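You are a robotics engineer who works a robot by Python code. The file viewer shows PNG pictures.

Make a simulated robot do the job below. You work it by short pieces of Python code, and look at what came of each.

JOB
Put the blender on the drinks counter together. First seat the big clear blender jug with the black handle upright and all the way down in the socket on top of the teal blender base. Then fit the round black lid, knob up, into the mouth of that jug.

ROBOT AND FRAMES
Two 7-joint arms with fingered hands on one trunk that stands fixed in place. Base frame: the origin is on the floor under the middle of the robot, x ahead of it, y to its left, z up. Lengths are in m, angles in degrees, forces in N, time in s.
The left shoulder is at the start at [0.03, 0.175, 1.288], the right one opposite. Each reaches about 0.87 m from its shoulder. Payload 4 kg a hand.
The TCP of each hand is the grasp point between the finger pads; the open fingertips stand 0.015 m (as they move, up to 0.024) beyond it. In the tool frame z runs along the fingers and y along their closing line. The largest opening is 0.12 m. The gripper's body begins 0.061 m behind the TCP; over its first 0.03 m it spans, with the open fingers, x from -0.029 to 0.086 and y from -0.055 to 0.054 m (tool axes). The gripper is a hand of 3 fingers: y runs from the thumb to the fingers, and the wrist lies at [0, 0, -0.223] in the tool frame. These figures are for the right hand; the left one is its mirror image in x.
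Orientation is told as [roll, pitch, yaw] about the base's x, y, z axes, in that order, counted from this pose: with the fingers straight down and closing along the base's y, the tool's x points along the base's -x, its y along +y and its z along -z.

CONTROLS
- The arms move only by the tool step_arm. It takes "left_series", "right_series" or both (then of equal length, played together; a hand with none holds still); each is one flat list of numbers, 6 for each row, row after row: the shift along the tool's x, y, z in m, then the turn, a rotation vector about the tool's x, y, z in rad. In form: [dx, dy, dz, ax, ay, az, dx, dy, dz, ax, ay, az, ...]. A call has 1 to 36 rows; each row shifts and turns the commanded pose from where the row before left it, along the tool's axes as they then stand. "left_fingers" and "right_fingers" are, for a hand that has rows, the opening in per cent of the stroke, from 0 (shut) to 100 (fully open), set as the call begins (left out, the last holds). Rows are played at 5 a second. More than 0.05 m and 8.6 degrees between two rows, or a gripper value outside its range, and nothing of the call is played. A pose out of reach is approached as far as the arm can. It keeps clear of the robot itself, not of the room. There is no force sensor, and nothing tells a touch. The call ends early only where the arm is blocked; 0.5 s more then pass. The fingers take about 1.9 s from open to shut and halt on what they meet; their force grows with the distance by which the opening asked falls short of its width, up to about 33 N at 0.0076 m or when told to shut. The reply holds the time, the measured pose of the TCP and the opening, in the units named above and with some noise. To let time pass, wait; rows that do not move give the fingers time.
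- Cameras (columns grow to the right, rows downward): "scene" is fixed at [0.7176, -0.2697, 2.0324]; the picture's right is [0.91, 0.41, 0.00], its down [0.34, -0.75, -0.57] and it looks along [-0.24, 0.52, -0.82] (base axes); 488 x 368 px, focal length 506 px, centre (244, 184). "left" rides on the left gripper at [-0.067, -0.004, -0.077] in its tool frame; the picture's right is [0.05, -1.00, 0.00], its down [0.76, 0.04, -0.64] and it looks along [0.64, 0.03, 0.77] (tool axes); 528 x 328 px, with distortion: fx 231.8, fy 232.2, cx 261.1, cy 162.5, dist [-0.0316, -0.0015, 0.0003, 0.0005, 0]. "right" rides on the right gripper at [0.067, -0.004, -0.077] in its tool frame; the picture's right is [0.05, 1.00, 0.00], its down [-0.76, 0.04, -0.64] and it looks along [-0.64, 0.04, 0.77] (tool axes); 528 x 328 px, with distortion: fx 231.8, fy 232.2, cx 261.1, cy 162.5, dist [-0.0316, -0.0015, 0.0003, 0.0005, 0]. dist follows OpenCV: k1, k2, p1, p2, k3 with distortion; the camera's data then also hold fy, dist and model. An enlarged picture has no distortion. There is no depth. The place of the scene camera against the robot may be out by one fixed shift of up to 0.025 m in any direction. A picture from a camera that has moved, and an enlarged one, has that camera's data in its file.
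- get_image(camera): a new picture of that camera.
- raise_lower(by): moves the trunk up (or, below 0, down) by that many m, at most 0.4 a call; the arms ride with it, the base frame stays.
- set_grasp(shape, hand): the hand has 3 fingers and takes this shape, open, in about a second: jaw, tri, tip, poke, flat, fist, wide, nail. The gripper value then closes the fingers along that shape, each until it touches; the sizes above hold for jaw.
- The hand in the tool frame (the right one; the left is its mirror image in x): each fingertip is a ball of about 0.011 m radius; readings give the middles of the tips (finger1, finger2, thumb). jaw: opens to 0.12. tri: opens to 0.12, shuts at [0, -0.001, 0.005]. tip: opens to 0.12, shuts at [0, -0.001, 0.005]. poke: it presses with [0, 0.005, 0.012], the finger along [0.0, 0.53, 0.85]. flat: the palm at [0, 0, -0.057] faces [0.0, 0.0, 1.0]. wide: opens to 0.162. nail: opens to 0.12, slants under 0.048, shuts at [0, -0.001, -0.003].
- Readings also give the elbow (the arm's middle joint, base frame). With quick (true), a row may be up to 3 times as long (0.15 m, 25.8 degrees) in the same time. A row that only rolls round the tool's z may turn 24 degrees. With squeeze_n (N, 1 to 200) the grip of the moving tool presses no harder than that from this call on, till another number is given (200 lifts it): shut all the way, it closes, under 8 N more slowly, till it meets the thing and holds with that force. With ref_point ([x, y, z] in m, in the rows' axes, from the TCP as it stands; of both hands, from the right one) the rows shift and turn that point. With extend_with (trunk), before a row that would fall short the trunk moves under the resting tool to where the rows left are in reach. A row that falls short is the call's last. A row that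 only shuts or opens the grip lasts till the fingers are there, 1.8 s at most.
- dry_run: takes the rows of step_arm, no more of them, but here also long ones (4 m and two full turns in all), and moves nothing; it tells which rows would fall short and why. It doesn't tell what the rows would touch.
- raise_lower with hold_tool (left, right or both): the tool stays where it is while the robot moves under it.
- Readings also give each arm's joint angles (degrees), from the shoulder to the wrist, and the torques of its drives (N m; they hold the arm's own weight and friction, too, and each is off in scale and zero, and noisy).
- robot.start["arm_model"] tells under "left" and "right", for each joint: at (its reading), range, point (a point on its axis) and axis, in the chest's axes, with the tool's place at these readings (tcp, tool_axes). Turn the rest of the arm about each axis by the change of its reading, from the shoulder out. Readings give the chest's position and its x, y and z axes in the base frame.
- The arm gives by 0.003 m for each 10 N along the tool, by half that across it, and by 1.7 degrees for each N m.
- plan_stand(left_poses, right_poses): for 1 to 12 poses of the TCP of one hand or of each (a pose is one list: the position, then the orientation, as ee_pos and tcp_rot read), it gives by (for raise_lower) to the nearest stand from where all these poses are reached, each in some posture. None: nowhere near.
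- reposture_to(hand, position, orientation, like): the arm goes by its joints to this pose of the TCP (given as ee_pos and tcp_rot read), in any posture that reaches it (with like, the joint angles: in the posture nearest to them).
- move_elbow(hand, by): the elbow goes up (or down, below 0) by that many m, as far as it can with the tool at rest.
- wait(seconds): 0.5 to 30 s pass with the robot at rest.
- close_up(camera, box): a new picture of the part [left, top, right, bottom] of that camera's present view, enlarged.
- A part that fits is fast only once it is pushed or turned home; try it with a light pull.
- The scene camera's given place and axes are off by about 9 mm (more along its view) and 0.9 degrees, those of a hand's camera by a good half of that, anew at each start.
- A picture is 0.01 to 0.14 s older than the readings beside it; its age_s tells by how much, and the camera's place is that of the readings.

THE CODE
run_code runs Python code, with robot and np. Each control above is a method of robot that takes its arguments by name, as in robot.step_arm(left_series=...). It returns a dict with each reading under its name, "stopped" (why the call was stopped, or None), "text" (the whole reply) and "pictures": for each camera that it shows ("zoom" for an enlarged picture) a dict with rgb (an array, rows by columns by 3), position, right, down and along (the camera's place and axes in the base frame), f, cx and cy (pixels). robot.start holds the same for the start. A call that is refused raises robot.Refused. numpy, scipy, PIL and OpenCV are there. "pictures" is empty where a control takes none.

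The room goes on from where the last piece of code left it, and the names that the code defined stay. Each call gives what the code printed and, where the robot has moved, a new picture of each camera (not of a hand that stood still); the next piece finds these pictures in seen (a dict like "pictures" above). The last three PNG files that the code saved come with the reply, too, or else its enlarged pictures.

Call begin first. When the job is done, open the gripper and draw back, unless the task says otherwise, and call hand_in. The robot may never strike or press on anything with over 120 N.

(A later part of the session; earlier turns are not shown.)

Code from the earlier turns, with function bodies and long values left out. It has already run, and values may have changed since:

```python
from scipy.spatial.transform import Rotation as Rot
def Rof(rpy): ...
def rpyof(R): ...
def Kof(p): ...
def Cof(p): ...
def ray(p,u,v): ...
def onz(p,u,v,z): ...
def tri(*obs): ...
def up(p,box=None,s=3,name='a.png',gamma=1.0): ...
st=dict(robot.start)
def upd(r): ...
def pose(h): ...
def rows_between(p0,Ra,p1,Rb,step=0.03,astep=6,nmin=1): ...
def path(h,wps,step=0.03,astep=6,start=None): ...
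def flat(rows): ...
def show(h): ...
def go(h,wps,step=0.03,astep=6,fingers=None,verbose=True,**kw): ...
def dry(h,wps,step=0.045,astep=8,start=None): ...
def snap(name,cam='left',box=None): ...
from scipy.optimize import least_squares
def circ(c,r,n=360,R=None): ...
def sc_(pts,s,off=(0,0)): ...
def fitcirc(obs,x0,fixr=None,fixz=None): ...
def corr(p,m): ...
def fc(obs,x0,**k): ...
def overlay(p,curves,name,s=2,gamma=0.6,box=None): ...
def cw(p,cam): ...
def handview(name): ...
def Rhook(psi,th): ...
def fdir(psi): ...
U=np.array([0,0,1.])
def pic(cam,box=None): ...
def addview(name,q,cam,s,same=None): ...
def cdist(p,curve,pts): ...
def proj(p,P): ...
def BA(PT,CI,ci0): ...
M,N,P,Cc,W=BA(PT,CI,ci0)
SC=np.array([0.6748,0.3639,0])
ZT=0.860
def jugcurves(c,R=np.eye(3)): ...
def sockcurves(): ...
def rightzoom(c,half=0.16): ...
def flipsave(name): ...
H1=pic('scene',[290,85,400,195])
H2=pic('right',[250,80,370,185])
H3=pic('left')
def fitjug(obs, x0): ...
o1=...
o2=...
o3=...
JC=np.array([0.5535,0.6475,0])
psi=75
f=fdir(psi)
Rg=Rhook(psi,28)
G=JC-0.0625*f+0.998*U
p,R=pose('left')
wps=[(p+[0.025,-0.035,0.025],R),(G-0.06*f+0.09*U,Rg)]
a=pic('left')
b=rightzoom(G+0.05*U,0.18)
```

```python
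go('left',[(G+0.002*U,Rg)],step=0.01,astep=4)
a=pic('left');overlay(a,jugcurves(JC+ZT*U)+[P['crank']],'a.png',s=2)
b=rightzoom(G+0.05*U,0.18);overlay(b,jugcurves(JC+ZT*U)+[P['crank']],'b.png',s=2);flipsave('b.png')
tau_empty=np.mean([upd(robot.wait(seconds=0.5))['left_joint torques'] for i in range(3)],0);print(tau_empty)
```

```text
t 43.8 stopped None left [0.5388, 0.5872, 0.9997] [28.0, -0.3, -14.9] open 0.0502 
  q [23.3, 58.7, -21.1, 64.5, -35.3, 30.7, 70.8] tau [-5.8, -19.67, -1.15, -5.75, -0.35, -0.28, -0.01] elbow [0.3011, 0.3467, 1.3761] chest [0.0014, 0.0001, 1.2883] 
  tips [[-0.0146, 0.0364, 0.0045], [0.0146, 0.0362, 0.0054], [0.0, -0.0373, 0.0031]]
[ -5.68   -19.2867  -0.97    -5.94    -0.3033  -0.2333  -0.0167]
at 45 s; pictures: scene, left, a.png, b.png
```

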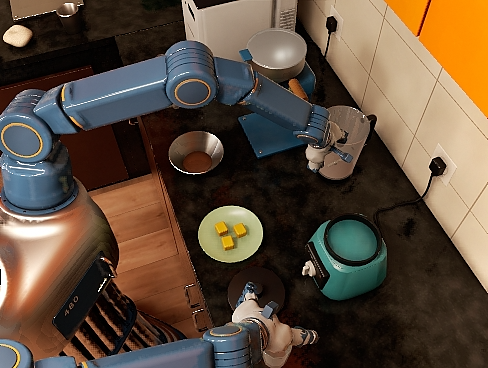

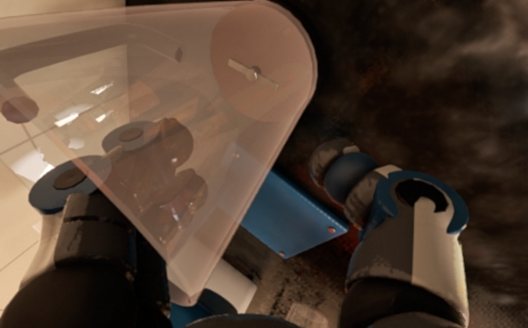

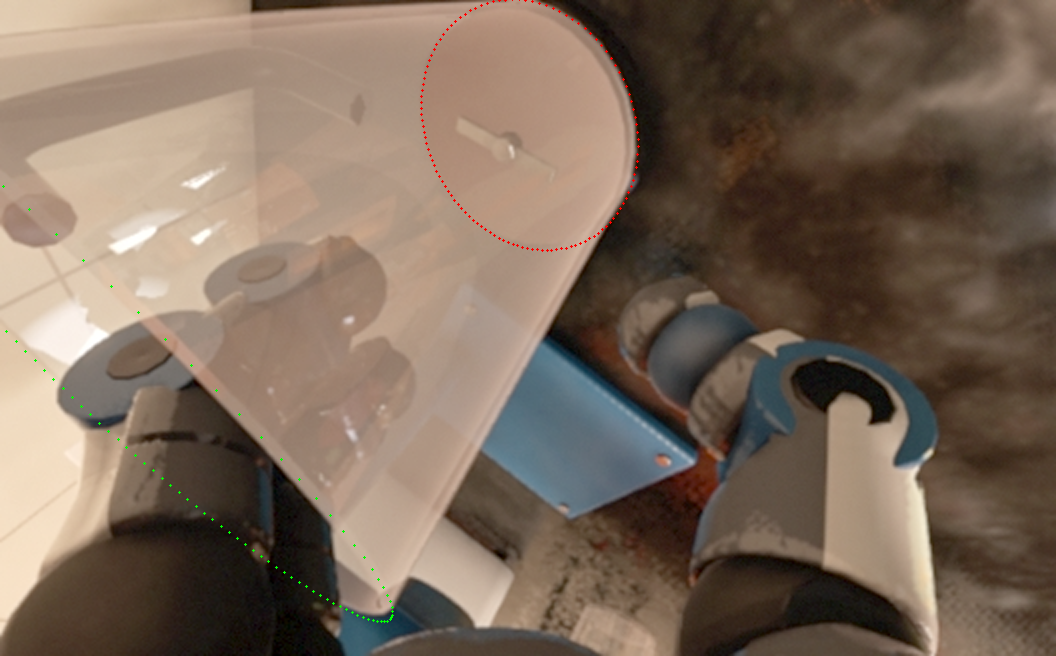

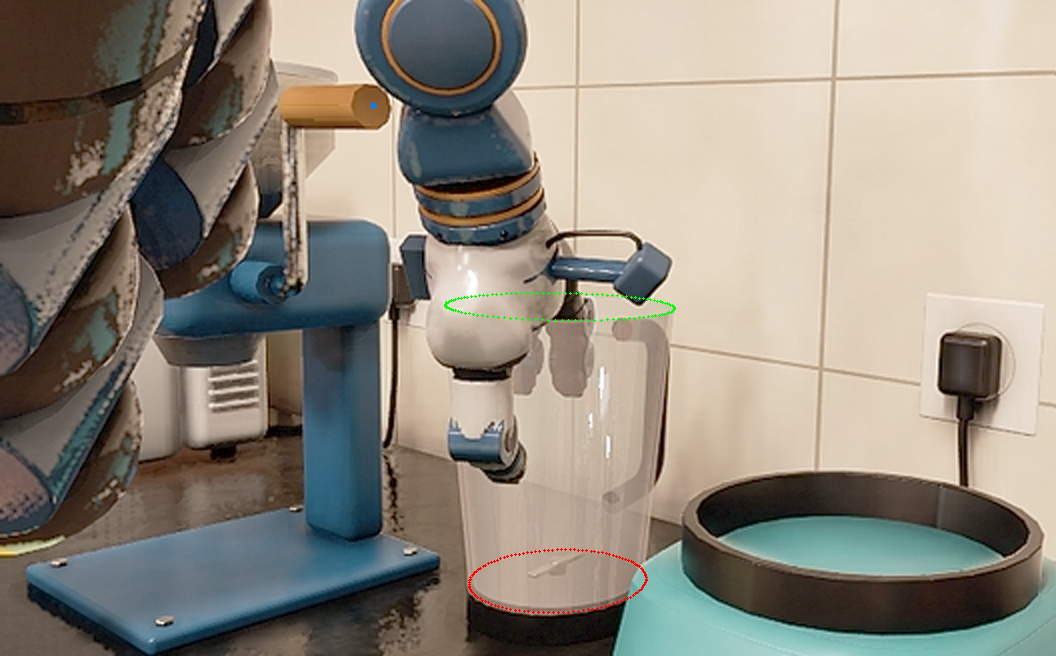

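```python
upd(robot.step_arm(left_series=[0]*6,left_fingers=14));show('left')
a=pic('left');overlay(a,jugcurves(JC+ZT*U),'a.png',s=2)
upd(robot.step_arm(left_series=[0]*6,left_fingers=0));upd(robot.wait(seconds=0.7));show('left')
a=pic('left');overlay(a,jugcurves(JC+ZT*U),'b.png',s=2)
b=rightzoom(G+0.0*U,0.16);overlay(b,jugcurves(JC+ZT*U),'c.png',s=2);flipsave('c.png')
```

```text
t 46.9 stopped None left [0.539, 0.587, 0.9997] [28.0, -0.3, -15.0] open 0.0175 
  q [23.3, 58.7, -21.1, 64.5, -35.3, 30.7, 70.8] tau [-5.87, -19.32, -1.01, -5.61, -0.32, -0.22, -0.05] elbow [0.3011, 0.3467, 1.3761] chest [0.0015, 0.0001, 1.2882] 
  tips [[-0.0151, 0.018, 0.0039], [0.0154, 0.0177, 0.004], [-0.0003, -0.0195, 0.0019]]
t 49.8 stopped None left [0.5381, 0.5883, 1.0008] [27.5, 0.1, -14.9] open 0.0042 
  q [23.7, 58.6, -20.5, 63.9, -35.0, 31.8, 69.8] tau [-6.83, -22.07, -1.44, -8.15, -0.71, -0.5, 0.01] elbow [0.3007, 0.3504, 1.3797] chest [0.0005, 0.0012, 1.2879] 
  tips [[-0.015, 0.0088, 0.007], [0.0155, 0.0082, 0.0056], [-0.0002, -0.0126, 0.0026]]
at 50 s; pictures: scene, left, a.png, b.png, c.png
```

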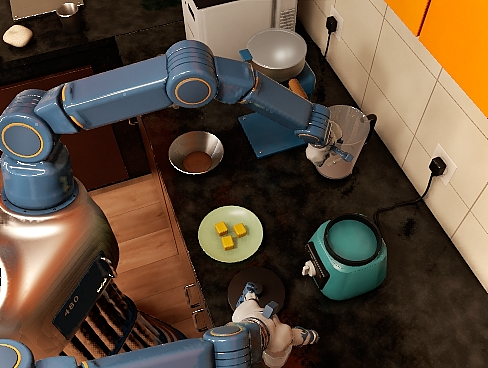

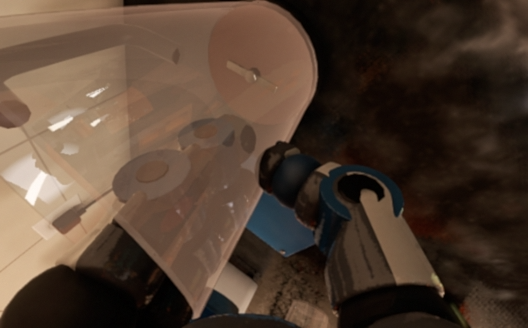

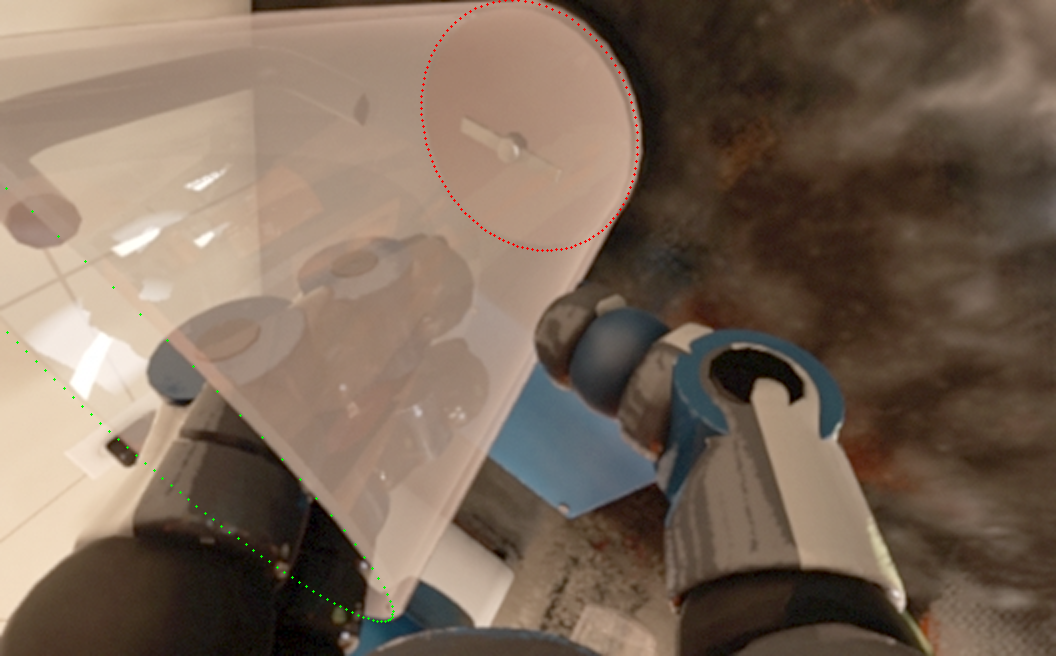

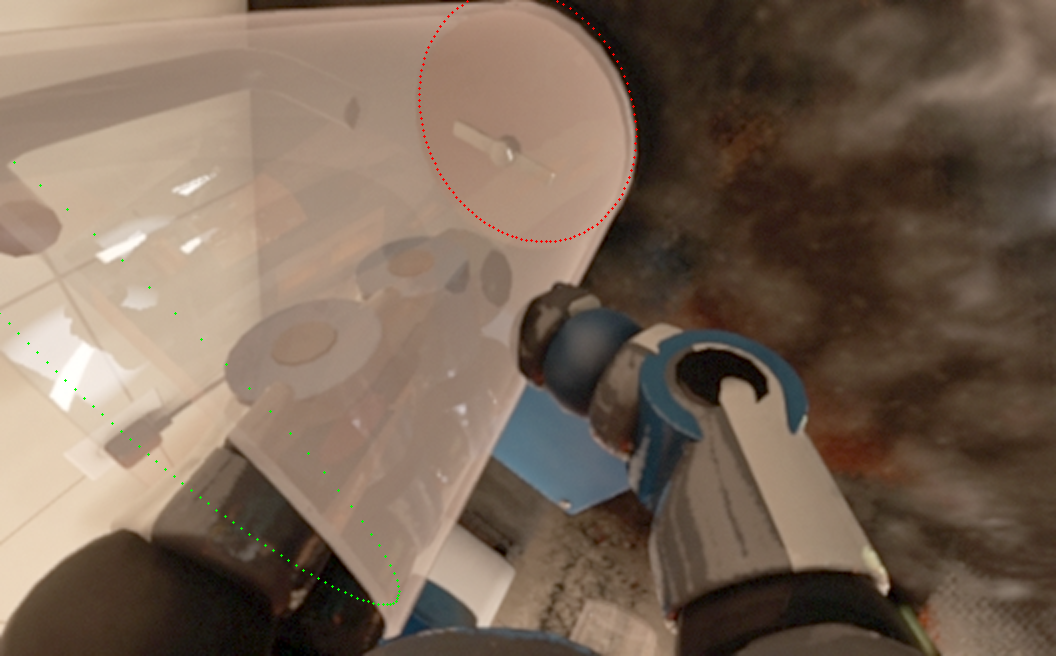

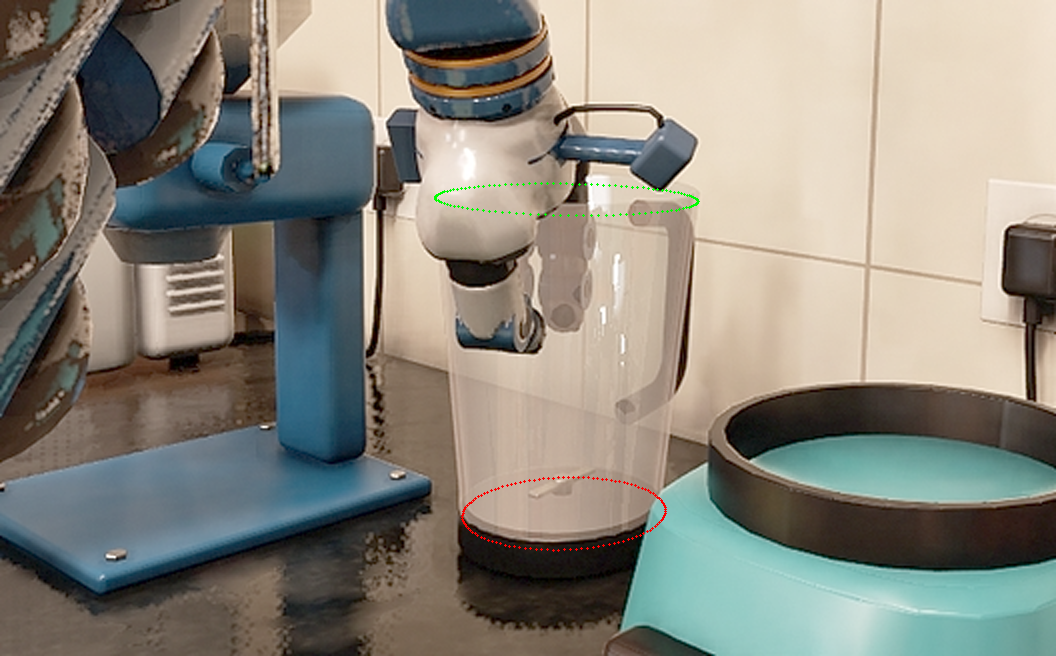

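```python
p,R=pose('left')
go('left',[(p+0.015*U,R),(p+0.035*U+[0.01,-0.02,0],R)],step=0.006)
upd(robot.wait(seconds=1));show('left')
K1=pic('left');up(K1,s=2.5,name='a.png',gamma=0.7)
K2=rightzoom(G+0.0*U+0.05*f,0.14);up(K2,s=2.5,name='b.png',gamma=0.6)
K3=pic('scene',[290,85,400,195]);up(K3,s=2.5,name='c.png',gamma=0.6)
```

```text
t 52.6 stopped None left [0.5493, 0.5679, 1.0365] [28.2, -0.1, -14.8] open 0.0037 
  q [19.0, 54.9, -22.3, 67.5, -35.3, 33.5, 71.9] tau [-6.46, -21.48, -1.57, -7.81, -0.81, -0.55, -0.05] elbow [0.3015, 0.3326, 1.4053] chest [0.0006, 0.0012, 1.2879] 
  tips [[-0.0149, 0.0093, 0.0068], [0.0155, 0.0082, 0.0056], [-0.0002, -0.0126, 0.0026]]
t 53.6 stopped None left [0.5493, 0.568, 1.0365] [28.2, -0.1, -14.8] open 0.0037 
  q [19.0, 54.8, -22.3, 67.5, -35.3, 33.5, 71.9] tau [-6.8, -21.67, -1.39, -8.06, -0.77, -0.48, -0.04] elbow [0.3015, 0.3326, 1.4053] chest [0.0005, 0.0012, 1.2879] 
  tips [[-0.0149, 0.0093, 0.0068], [0.0155, 0.0082, 0.0056], [-0.0002, -0.0126, 0.0026]]
at 54 s; pictures: scene, left, a.png, b.png, c.png
```

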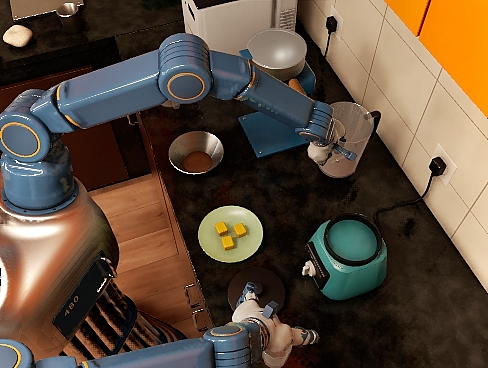

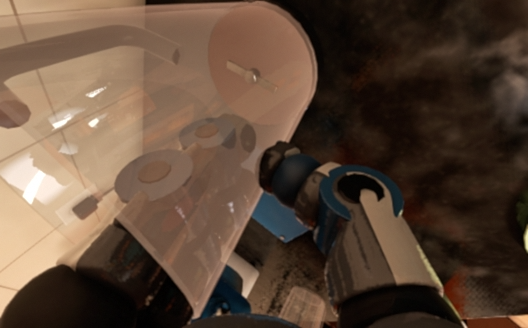

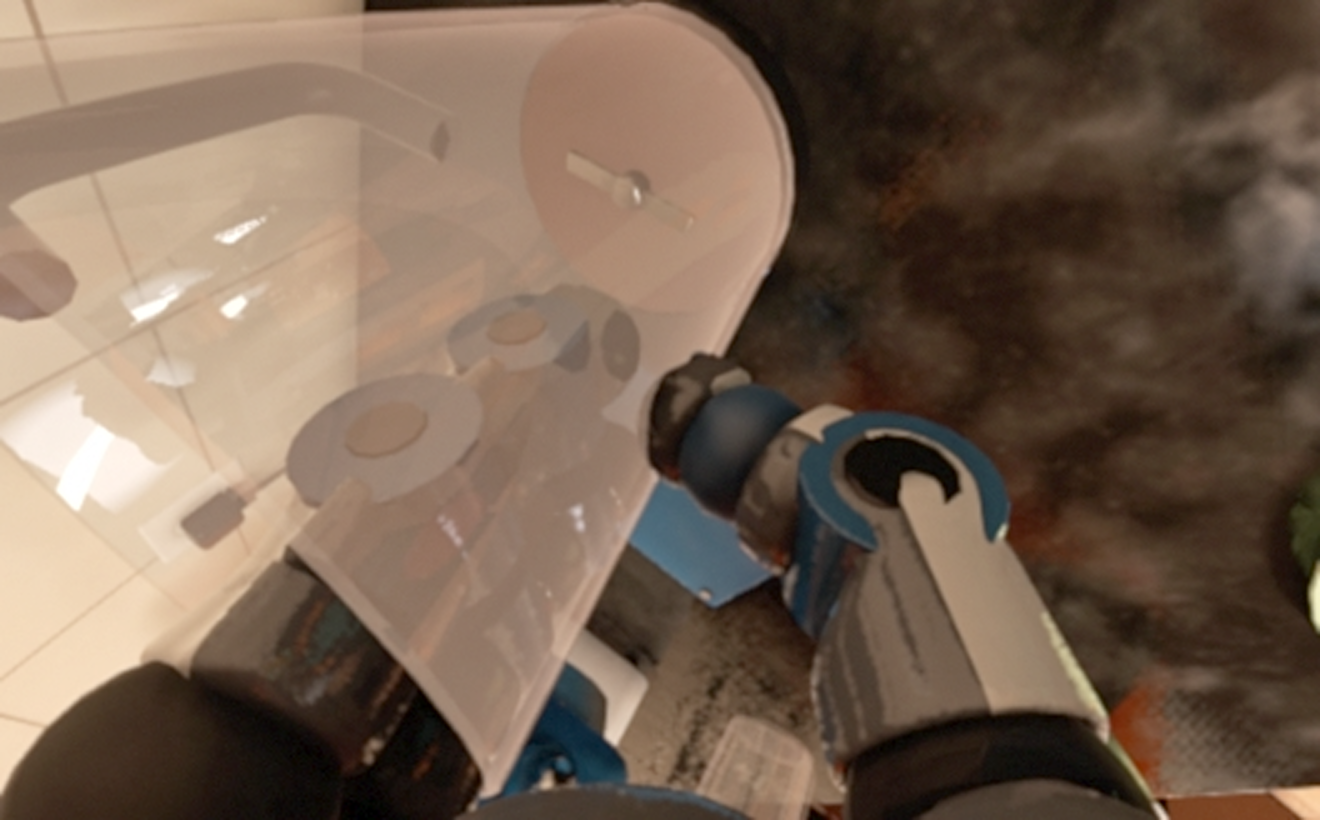

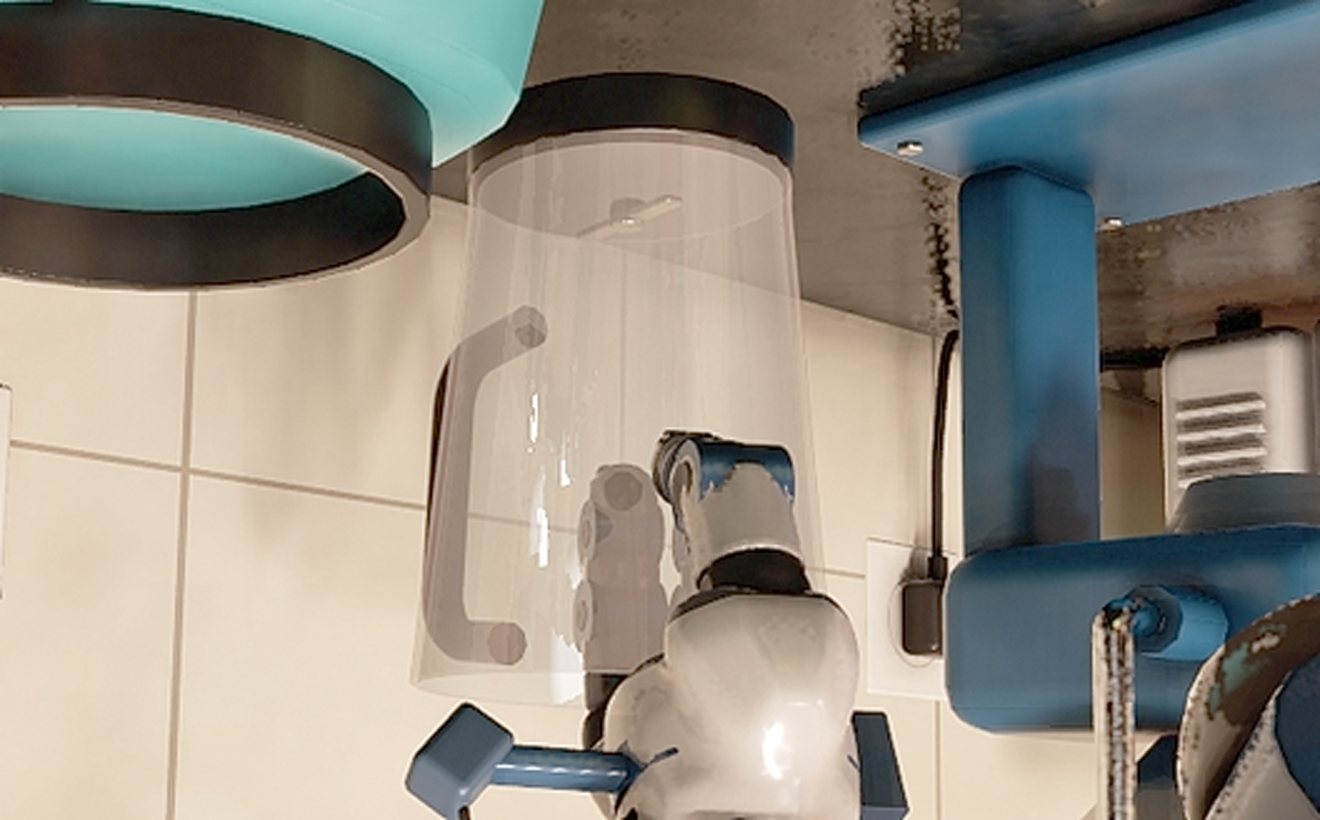

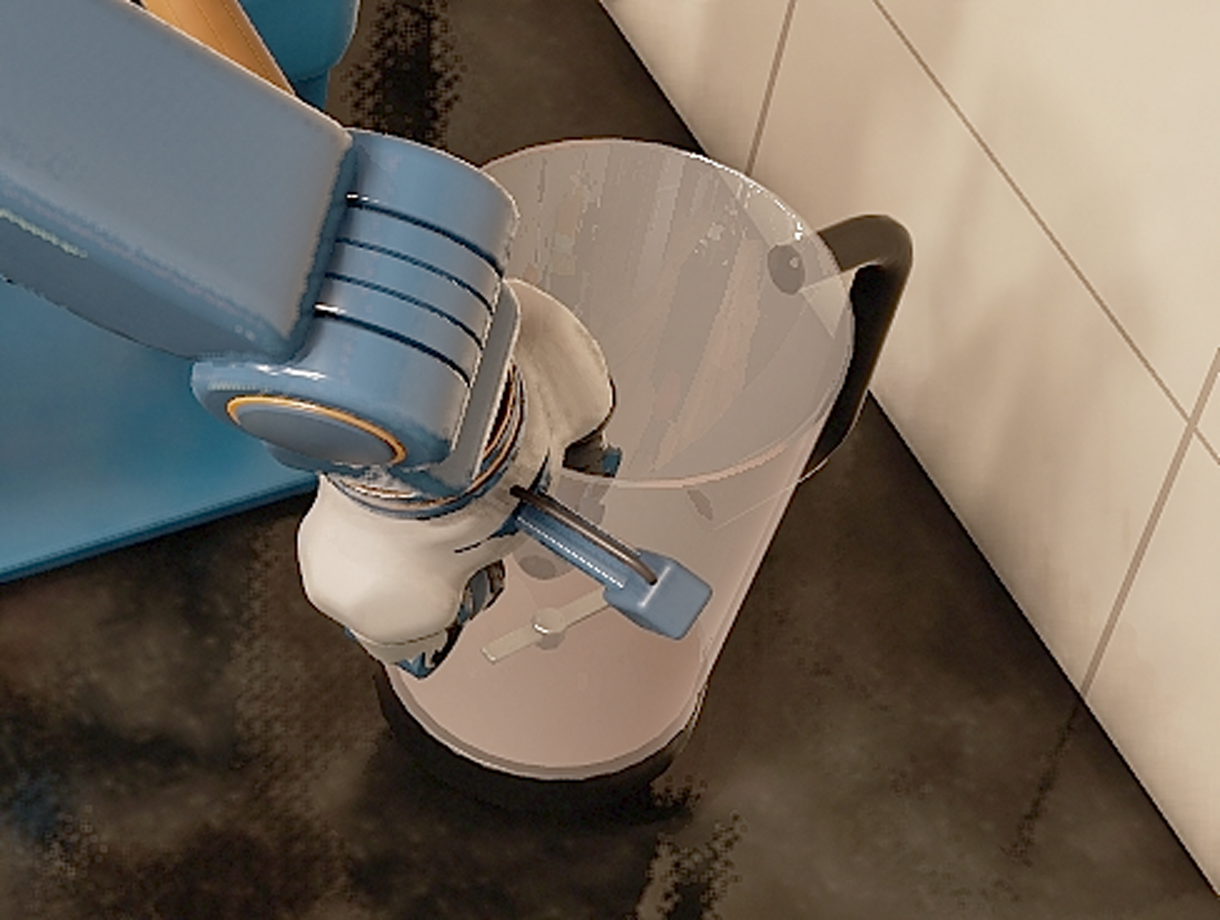

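```python
o1=(K3,2.5,dict(rim=[(490,162),(560,141),(620,138),(710,160),(800,218),(852,300),(845,370),(790,440),(720,478),(640,488),(570,478)],foot=[(400,700),(450,750),(520,776),(600,778),(670,748),(697,712)],blade=(547,624),hroot=(786,269)))
o2=(K2,2.5,dict(rim=[(411,682),(470,696),(560,705)],foot=[(470,178),(520,143),(600,129),(690,131),(760,148),(791,175)],blade=(627,221),hroot=(506,643)))
o3=(K1,2.5,dict(foot=[(650,3),(710,25),(765,85),(793,160),(788,225)],blade=(629,191),hroot=(28,286)))
x,Rj=fitjug([o1,o2,o3],[0.565,0.628,0.90,0,0,0.9])
p,R=pose('left')
jh_p=R.T@(x[:3]-p);jh_ax=R.T@Rj[:,2];print(jh_p,jh_ax)
def hand_for(foot,psi):
    R=Rhook(psi,28);ax=R@jh_ax
    c=np.cross(ax,U);R=Rot.from_rotvec(c/np.linalg.norm(c)*np.arcsin(np.linalg.norm(c))).as_matrix()@R
    return np.array(foot)-R@jh_p,R
wps=[hand_for([0.585,0.595,0.95],70),hand_for([0.595,0.57,1.06],62),hand_for(SC+[-0.03,0.07,1.06],48),hand_for(SC+1.045*U,40)]
for w in wps:print(w[0],rpyof(w[1]))
dry('left',wps+[hand_for(SC+0.985*U,40)])
```

```text
jug foot [0.5609 0.6283 0.9005] axis [ 0.0092 -0.0393  0.9992] tilt 2.31 handle 55.1 rms 0.84
[ 0.0045 -0.0103  0.1488] [-0.0207  0.4408 -0.8974]
[0.5673 0.5415 1.0882] [ 26.1594  -1.1849 -19.981 ]
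[0.57   0.5195 1.1982] [ 26.1594  -1.1849 -27.981 ]
[0.6083 0.3909 1.1982] [ 26.1594  -1.1849 -41.981 ]
[0.6327 0.3264 1.1832] [ 26.1594  -1.1849 -49.981 ]
12 every row is in reach
left fingertips at the last pose, as now bent (base frame): [[0.65, 0.321, 1.121], [0.63, 0.343, 1.12], [0.625, 0.319, 1.116]]
at 54 s; pictures: scene
```

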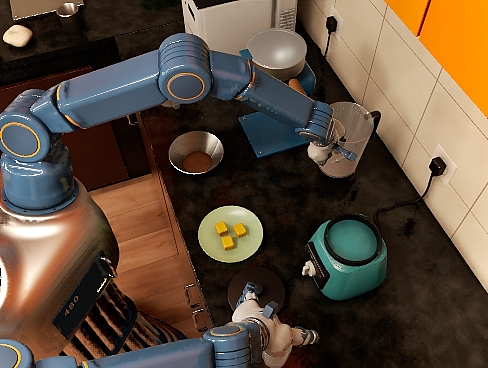

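```python
go('left',wps[:2],step=0.012,astep=2.5)
a=pic('left');print('blade px check',np.abs(a['rgb'][50:100,220:290].astype(float).mean()-K1['rgb'][50:100,220:290].mean()))
up(a,s=1.5,name='a.png')
```

```text
t 57.4 stopped None left [0.5697, 0.5181, 1.1987] [25.8, -1.0, -28.1] open 0.0036 
  q [14.4, 37.1, -14.4, 70.2, -32.3, 46.4, 53.2] tau [-5.95, -19.23, 0.39, -9.35, -0.74, -0.83, -0.03] elbow [0.2495, 0.3198, 1.498] chest [0.0006, 0.0012, 1.2879] 
  tips [[-0.0151, 0.0078, 0.0067], [0.0155, 0.0082, 0.0056], [-0.0002, -0.0126, 0.0026]]
blade px check 4.810285714285712
at 57 s; pictures: scene, left, a.png
```

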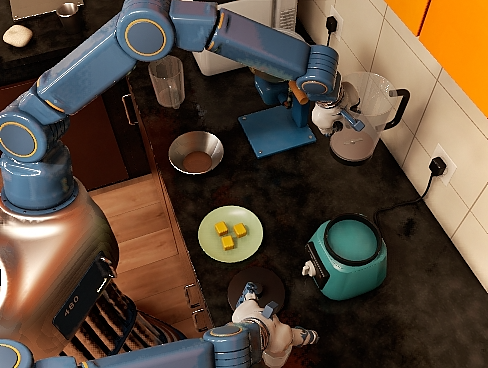

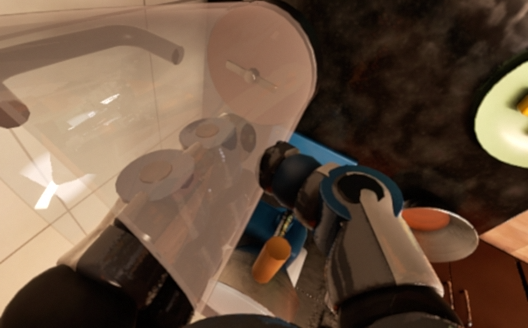

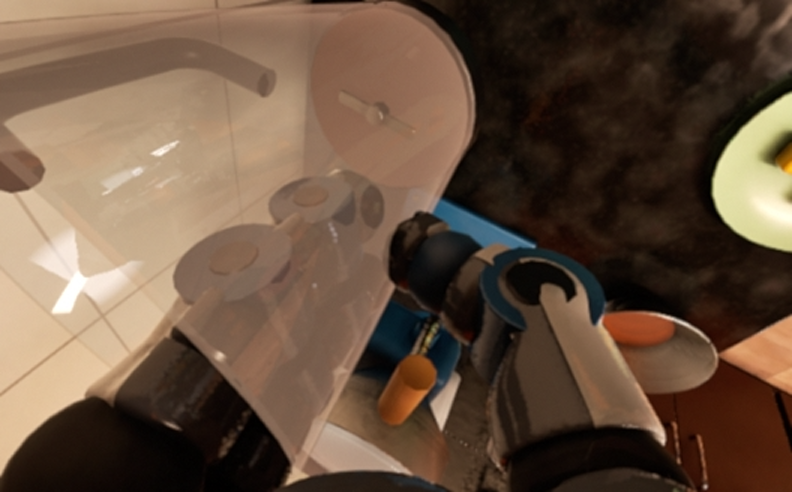

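```python
go('left',wps[2:],step=0.014,astep=2.5)
upd(robot.wait(seconds=0.8))
def jugnow():
    p,R=pose('left');ax=R@jh_ax;c=np.cross(U,ax)
    return p+R@jh_p,Rot.from_rotvec(c).as_matrix()
def look3(tag=''):
    global L1,L2,L3
    c,Rj=jugnow();print('foot by hand',c,Rj[:,2])
    cs=jugcurves(c,Rj)+sockcurves()
    L1=pic('left',[180,0,380,125]);overlay(L1,cs,'a.png',s=2.5,gamma=0.6)
    L2=rightzoom(SC+1.10*U,0.15);overlay(L2,cs,'b.png',s=2.5)
    L3=pic('scene',[305,135,445,285]);overlay(L3,cs,'c.png',s=2.5)
look3()
```

```text
t 61.1 stopped None left [0.6318, 0.3278, 1.1821] [26.4, -1.3, -49.9] open 0.0036 
  q [0.0, 39.5, -9.3, 79.0, -40.7, 41.6, 57.0] tau [-6.85, -19.66, 1.73, -8.49, -0.73, -0.78, -0.04] elbow [0.2708, 0.2616, 1.5051] chest [0.0013, 0.0001, 1.2865] 
  tips [[-0.0155, 0.009, 0.007], [0.0155, 0.0082, 0.0056], [-0.0002, -0.0126, 0.0026]]
foot by hand [0.6759 0.365  1.043 ] [-0.0034 -0.0025  1.    ]
at 62 s; pictures: scene, left, a.png, b.png, c.png
```

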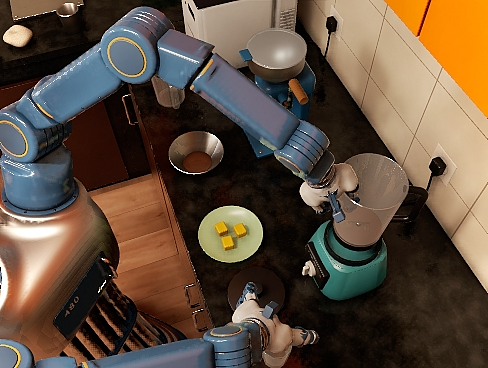

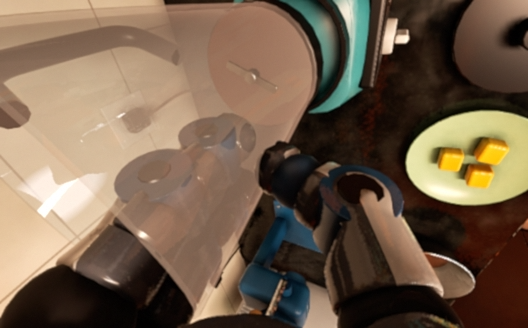

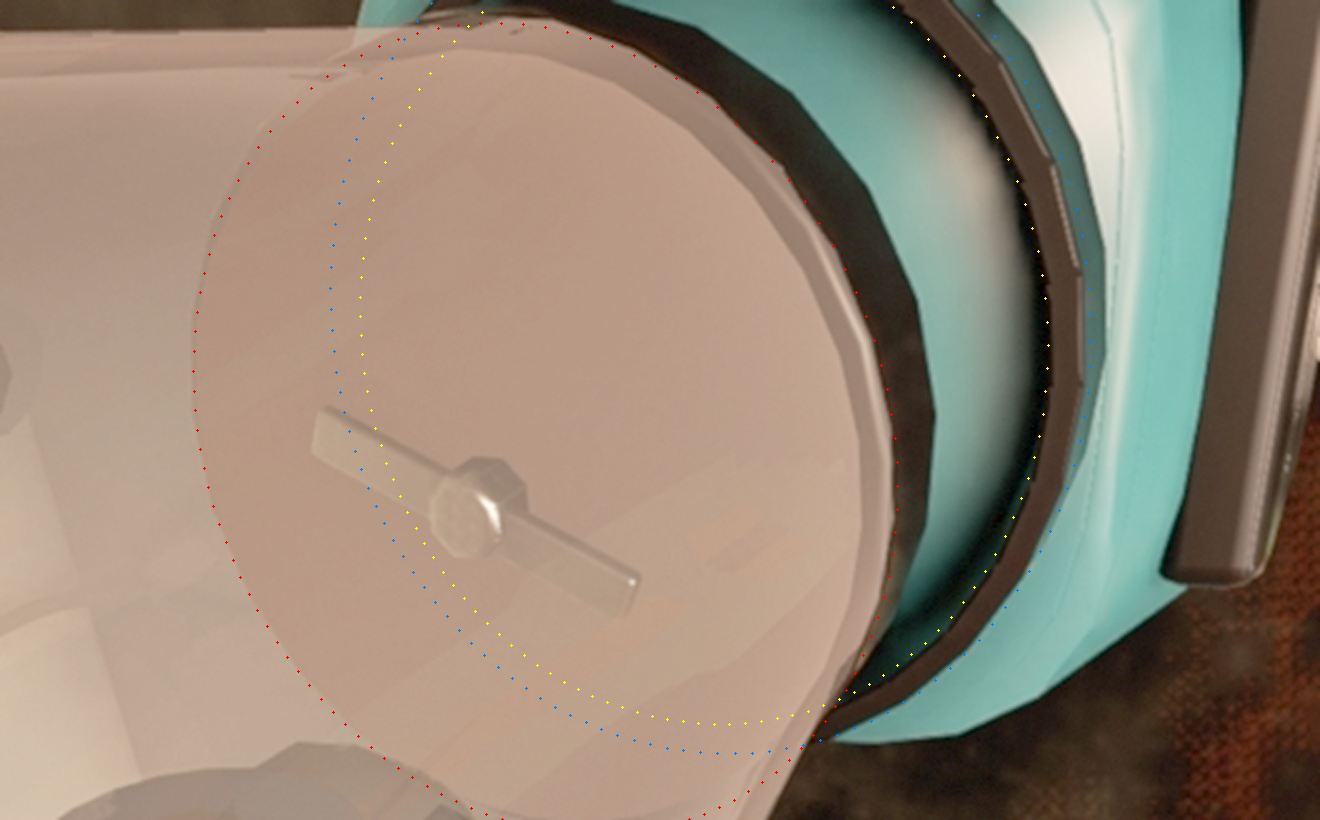

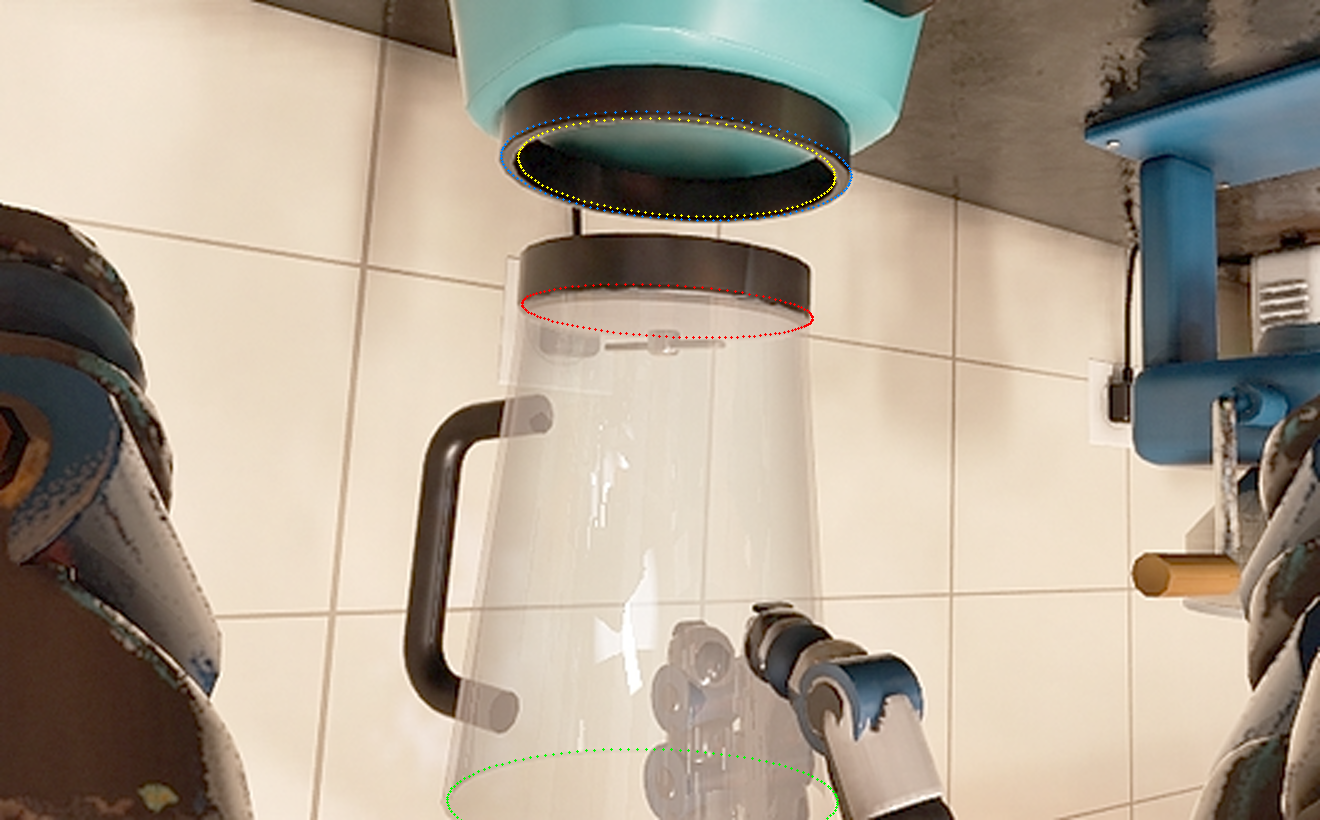

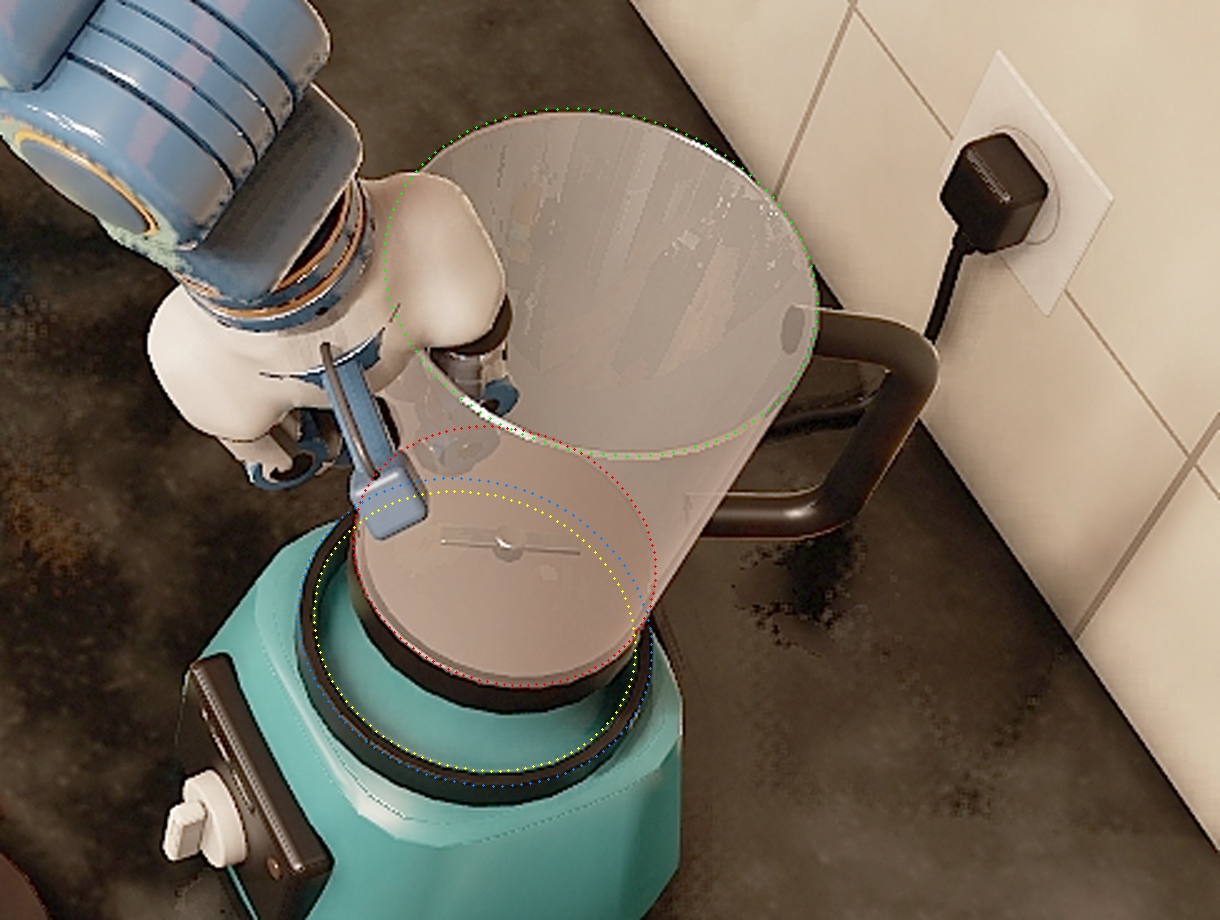

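```python
c,Rj=jugnow();p,R=pose('left')
d=SC+1.016*U-c+[-0.0003,0,0]
go('left',[(p+d,R)],step=0.006)
c,Rj=jugnow();p,R=pose('left');print(c)
d=SC+1.003*U-c+[-0.0003,0,0]
go('left',[(p+d,R)],step=0.003)
upd(robot.wait(seconds=0.5));show('left')
look3()
```

```text
t 63.4 stopped None left [0.6316, 0.3254, 1.1543] [26.3, -1.2, -49.8] open 0.0036 
  q [-0.1, 41.4, -10.8, 80.9, -41.9, 38.0, 59.4] tau [-6.97, -20.15, 1.21, -8.41, -0.74, -0.75, -0.02] elbow [0.2774, 0.259, 1.4973] chest [0.0017, -0.0002, 1.2865] 
  tips [[-0.0155, 0.009, 0.007], [0.0155, 0.0082, 0.0056], [-0.0002, -0.0126, 0.0026]]
[0.6739 0.3632 1.0162]
t 64.7 stopped None left [0.6332, 0.3267, 1.1414] [26.5, -1.2, -49.8] open 0.0038 
  q [0.1, 42.8, -11.3, 81.0, -42.3, 36.4, 60.2] tau [-7.15, -19.3, 1.31, -8.05, -0.77, -0.86, -0.01] elbow [0.2812, 0.2593, 1.49] chest [0.0016, -0.0002, 1.2865] 
  tips [[-0.0155, 0.009, 0.007], [0.0155, 0.0082, 0.0056], [-0.0002, -0.0126, 0.0026]]
t 65.2 stopped None left [0.6331, 0.3266, 1.1414] [26.5, -1.2, -49.8] open 0.0038 
  q [0.1, 42.8, -11.3, 81.1, -42.3, 36.4, 60.2] tau [-6.9, -19.98, 1.06, -8.35, -0.73, -0.73, -0.03] elbow [0.2813, 0.2542, 1.4909] chest [0.0016, -0.0002, 1.2865] 
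  tips [[-0.0155, 0.009, 0.007], [0.0155, 0.0082, 0.0056], [-0.0002, -0.0126, 0.0026]]
foot by hand [0.6758 0.3647 1.0035] [-0.0047 -0.0036  1.    ]
at 65 s; pictures: scene, left, a.png, b.png, c.png
```

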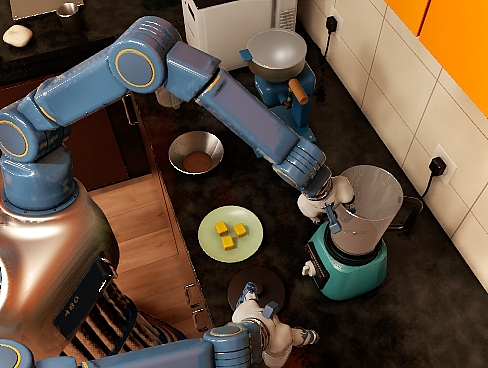

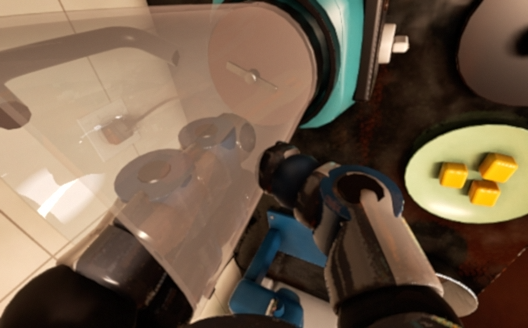

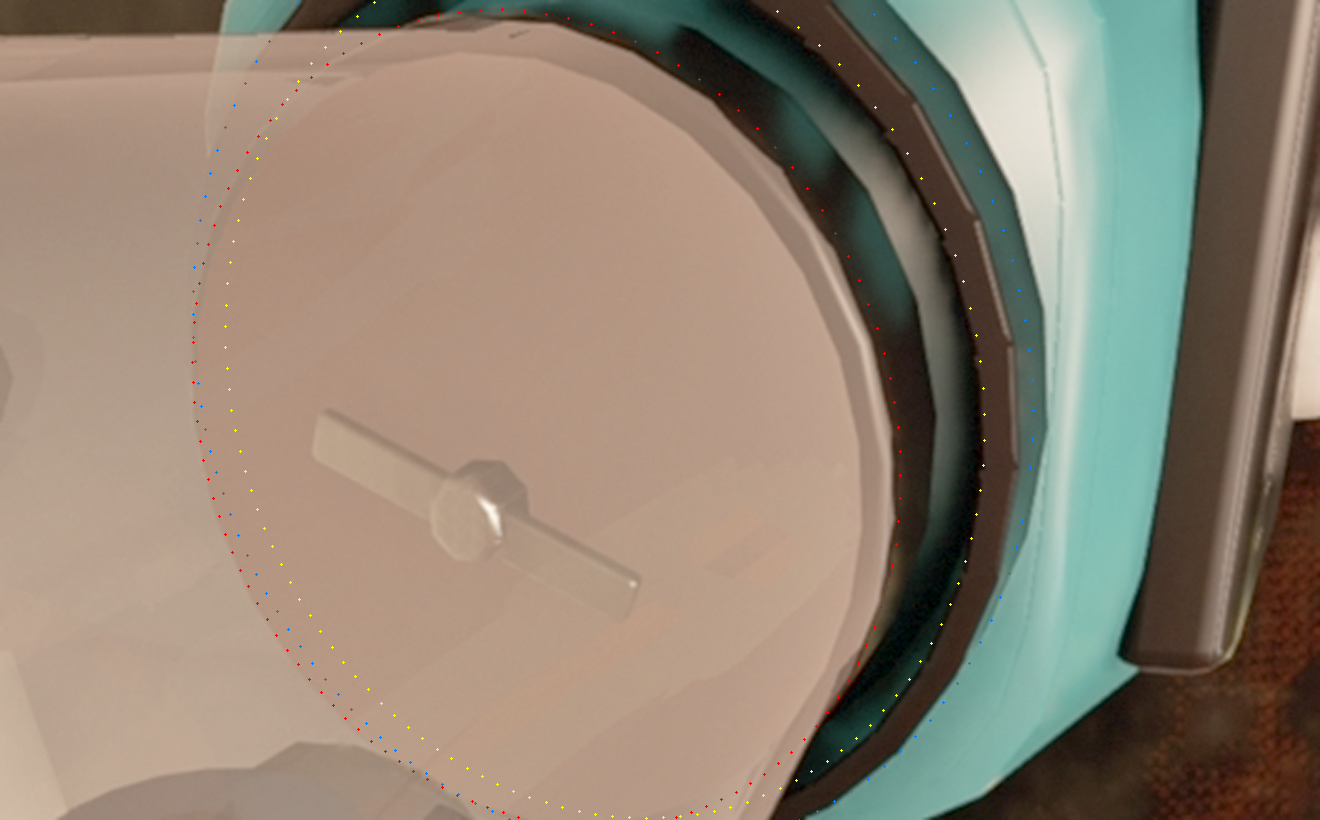

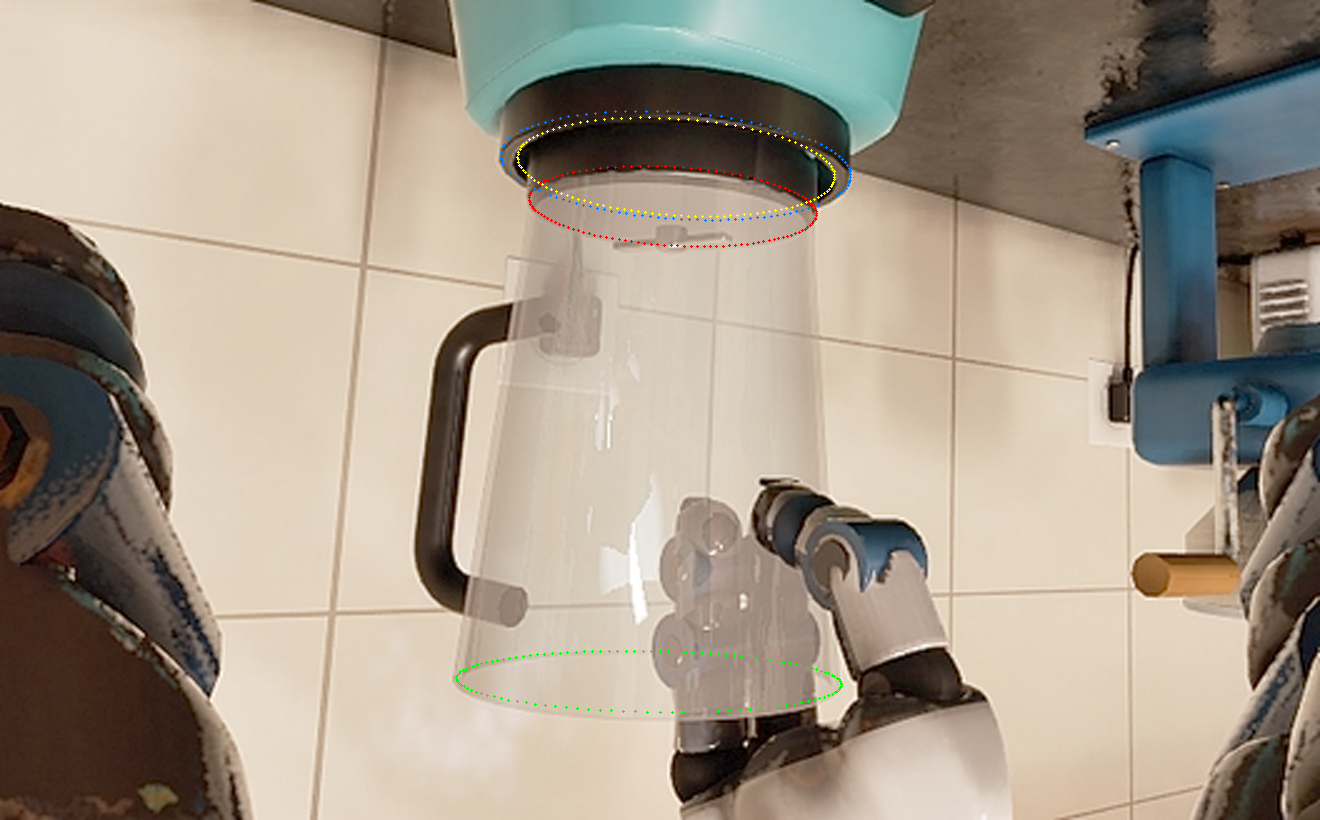

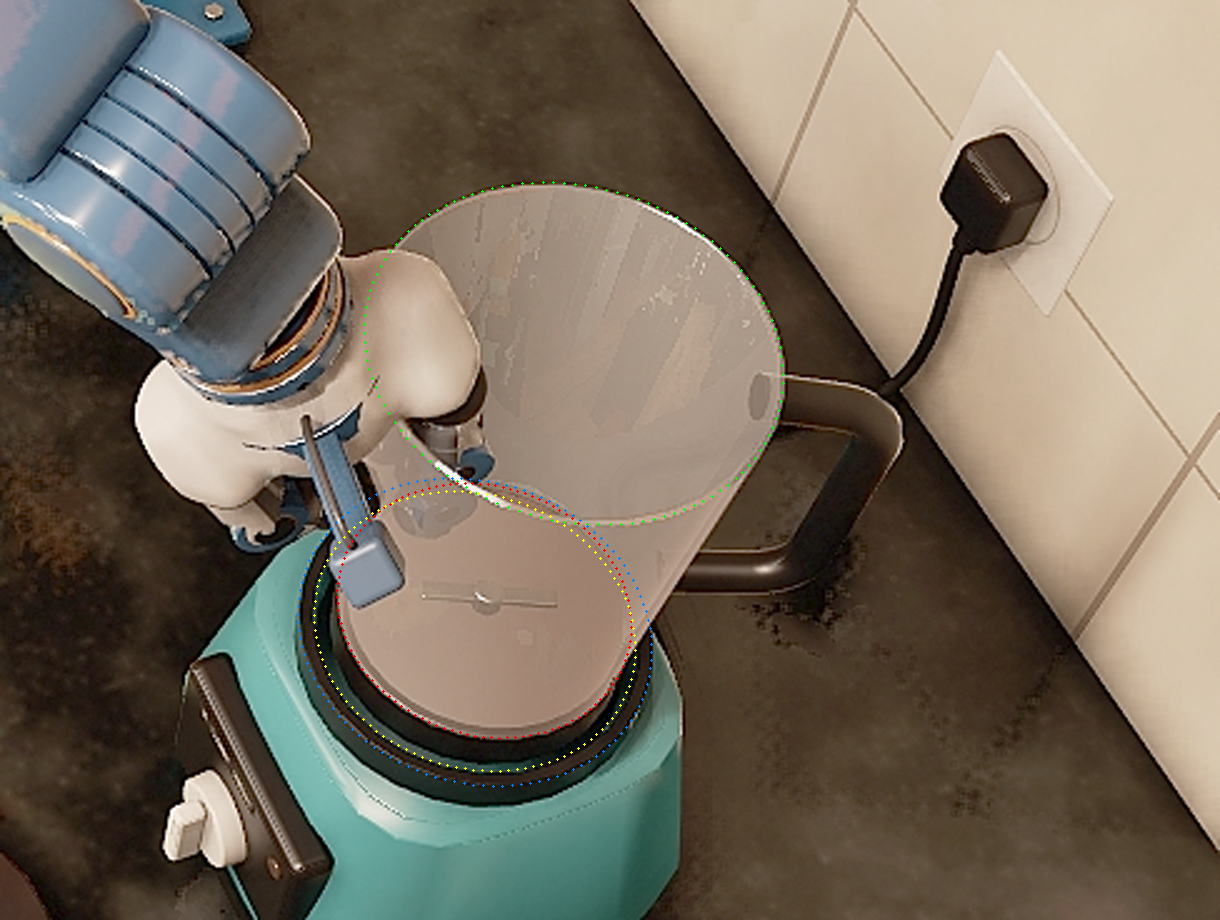

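```python
def nudge(h,d,n=1,hold=1,**kw):
    p,R=pose(h);rows=[list(R.T@np.array(d,float)/n)+[0,0,0]]*n+[[0]*6]*hold
    return upd(robot.step_arm(**{h+'_series':flat(rows)},**kw))
nudge('left',[-0.001,-0.0007,-0.008],3);print(jugnow()[0],st['left_joint torques'])
for i in range(6):
    nudge('left',[0,0,-0.002]);t=st['left_joint torques'];print(jugnow()[0],st['left_ee_pos'],t)
    if t[1]>-17.2 and t[3]>-6.2:break
look3()
```

```text
[0.6747 0.3641 0.9951] [-7.2, -20.11, 1.12, -8.03, -0.74, -0.81, -0.02]
[0.6745 0.3639 0.9921] [0.632, 0.3259, 1.1301] [-7.04, -19.56, 1.06, -8.33, -0.7, -0.78, -0.05]
[0.6749 0.3646 0.9905] [0.6323, 0.3268, 1.1285] [-7.2, -19.52, 0.8, -7.93, -0.72, -0.77, -0.07]
[0.6743 0.3643 0.9893] [0.6315, 0.3264, 1.1272] [-7.0, -18.7, 0.6, -7.76, -0.65, -0.71, 0.02]
[0.6738 0.3646 0.9892] [0.631, 0.3262, 1.127] [-5.61, -17.13, 0.43, -6.5, -0.49, -0.3, 0.01]
[0.6738 0.3645 0.989 ] [0.631, 0.3261, 1.1268] [-5.53, -14.83, 0.42, -5.5, -0.27, -0.38, 0.05]
foot by hand [0.6738 0.3645 0.989 ] [-0.0049 -0.0061  1.    ]
at 69 s; pictures: scene, left, a.png, b.png, c.png
```

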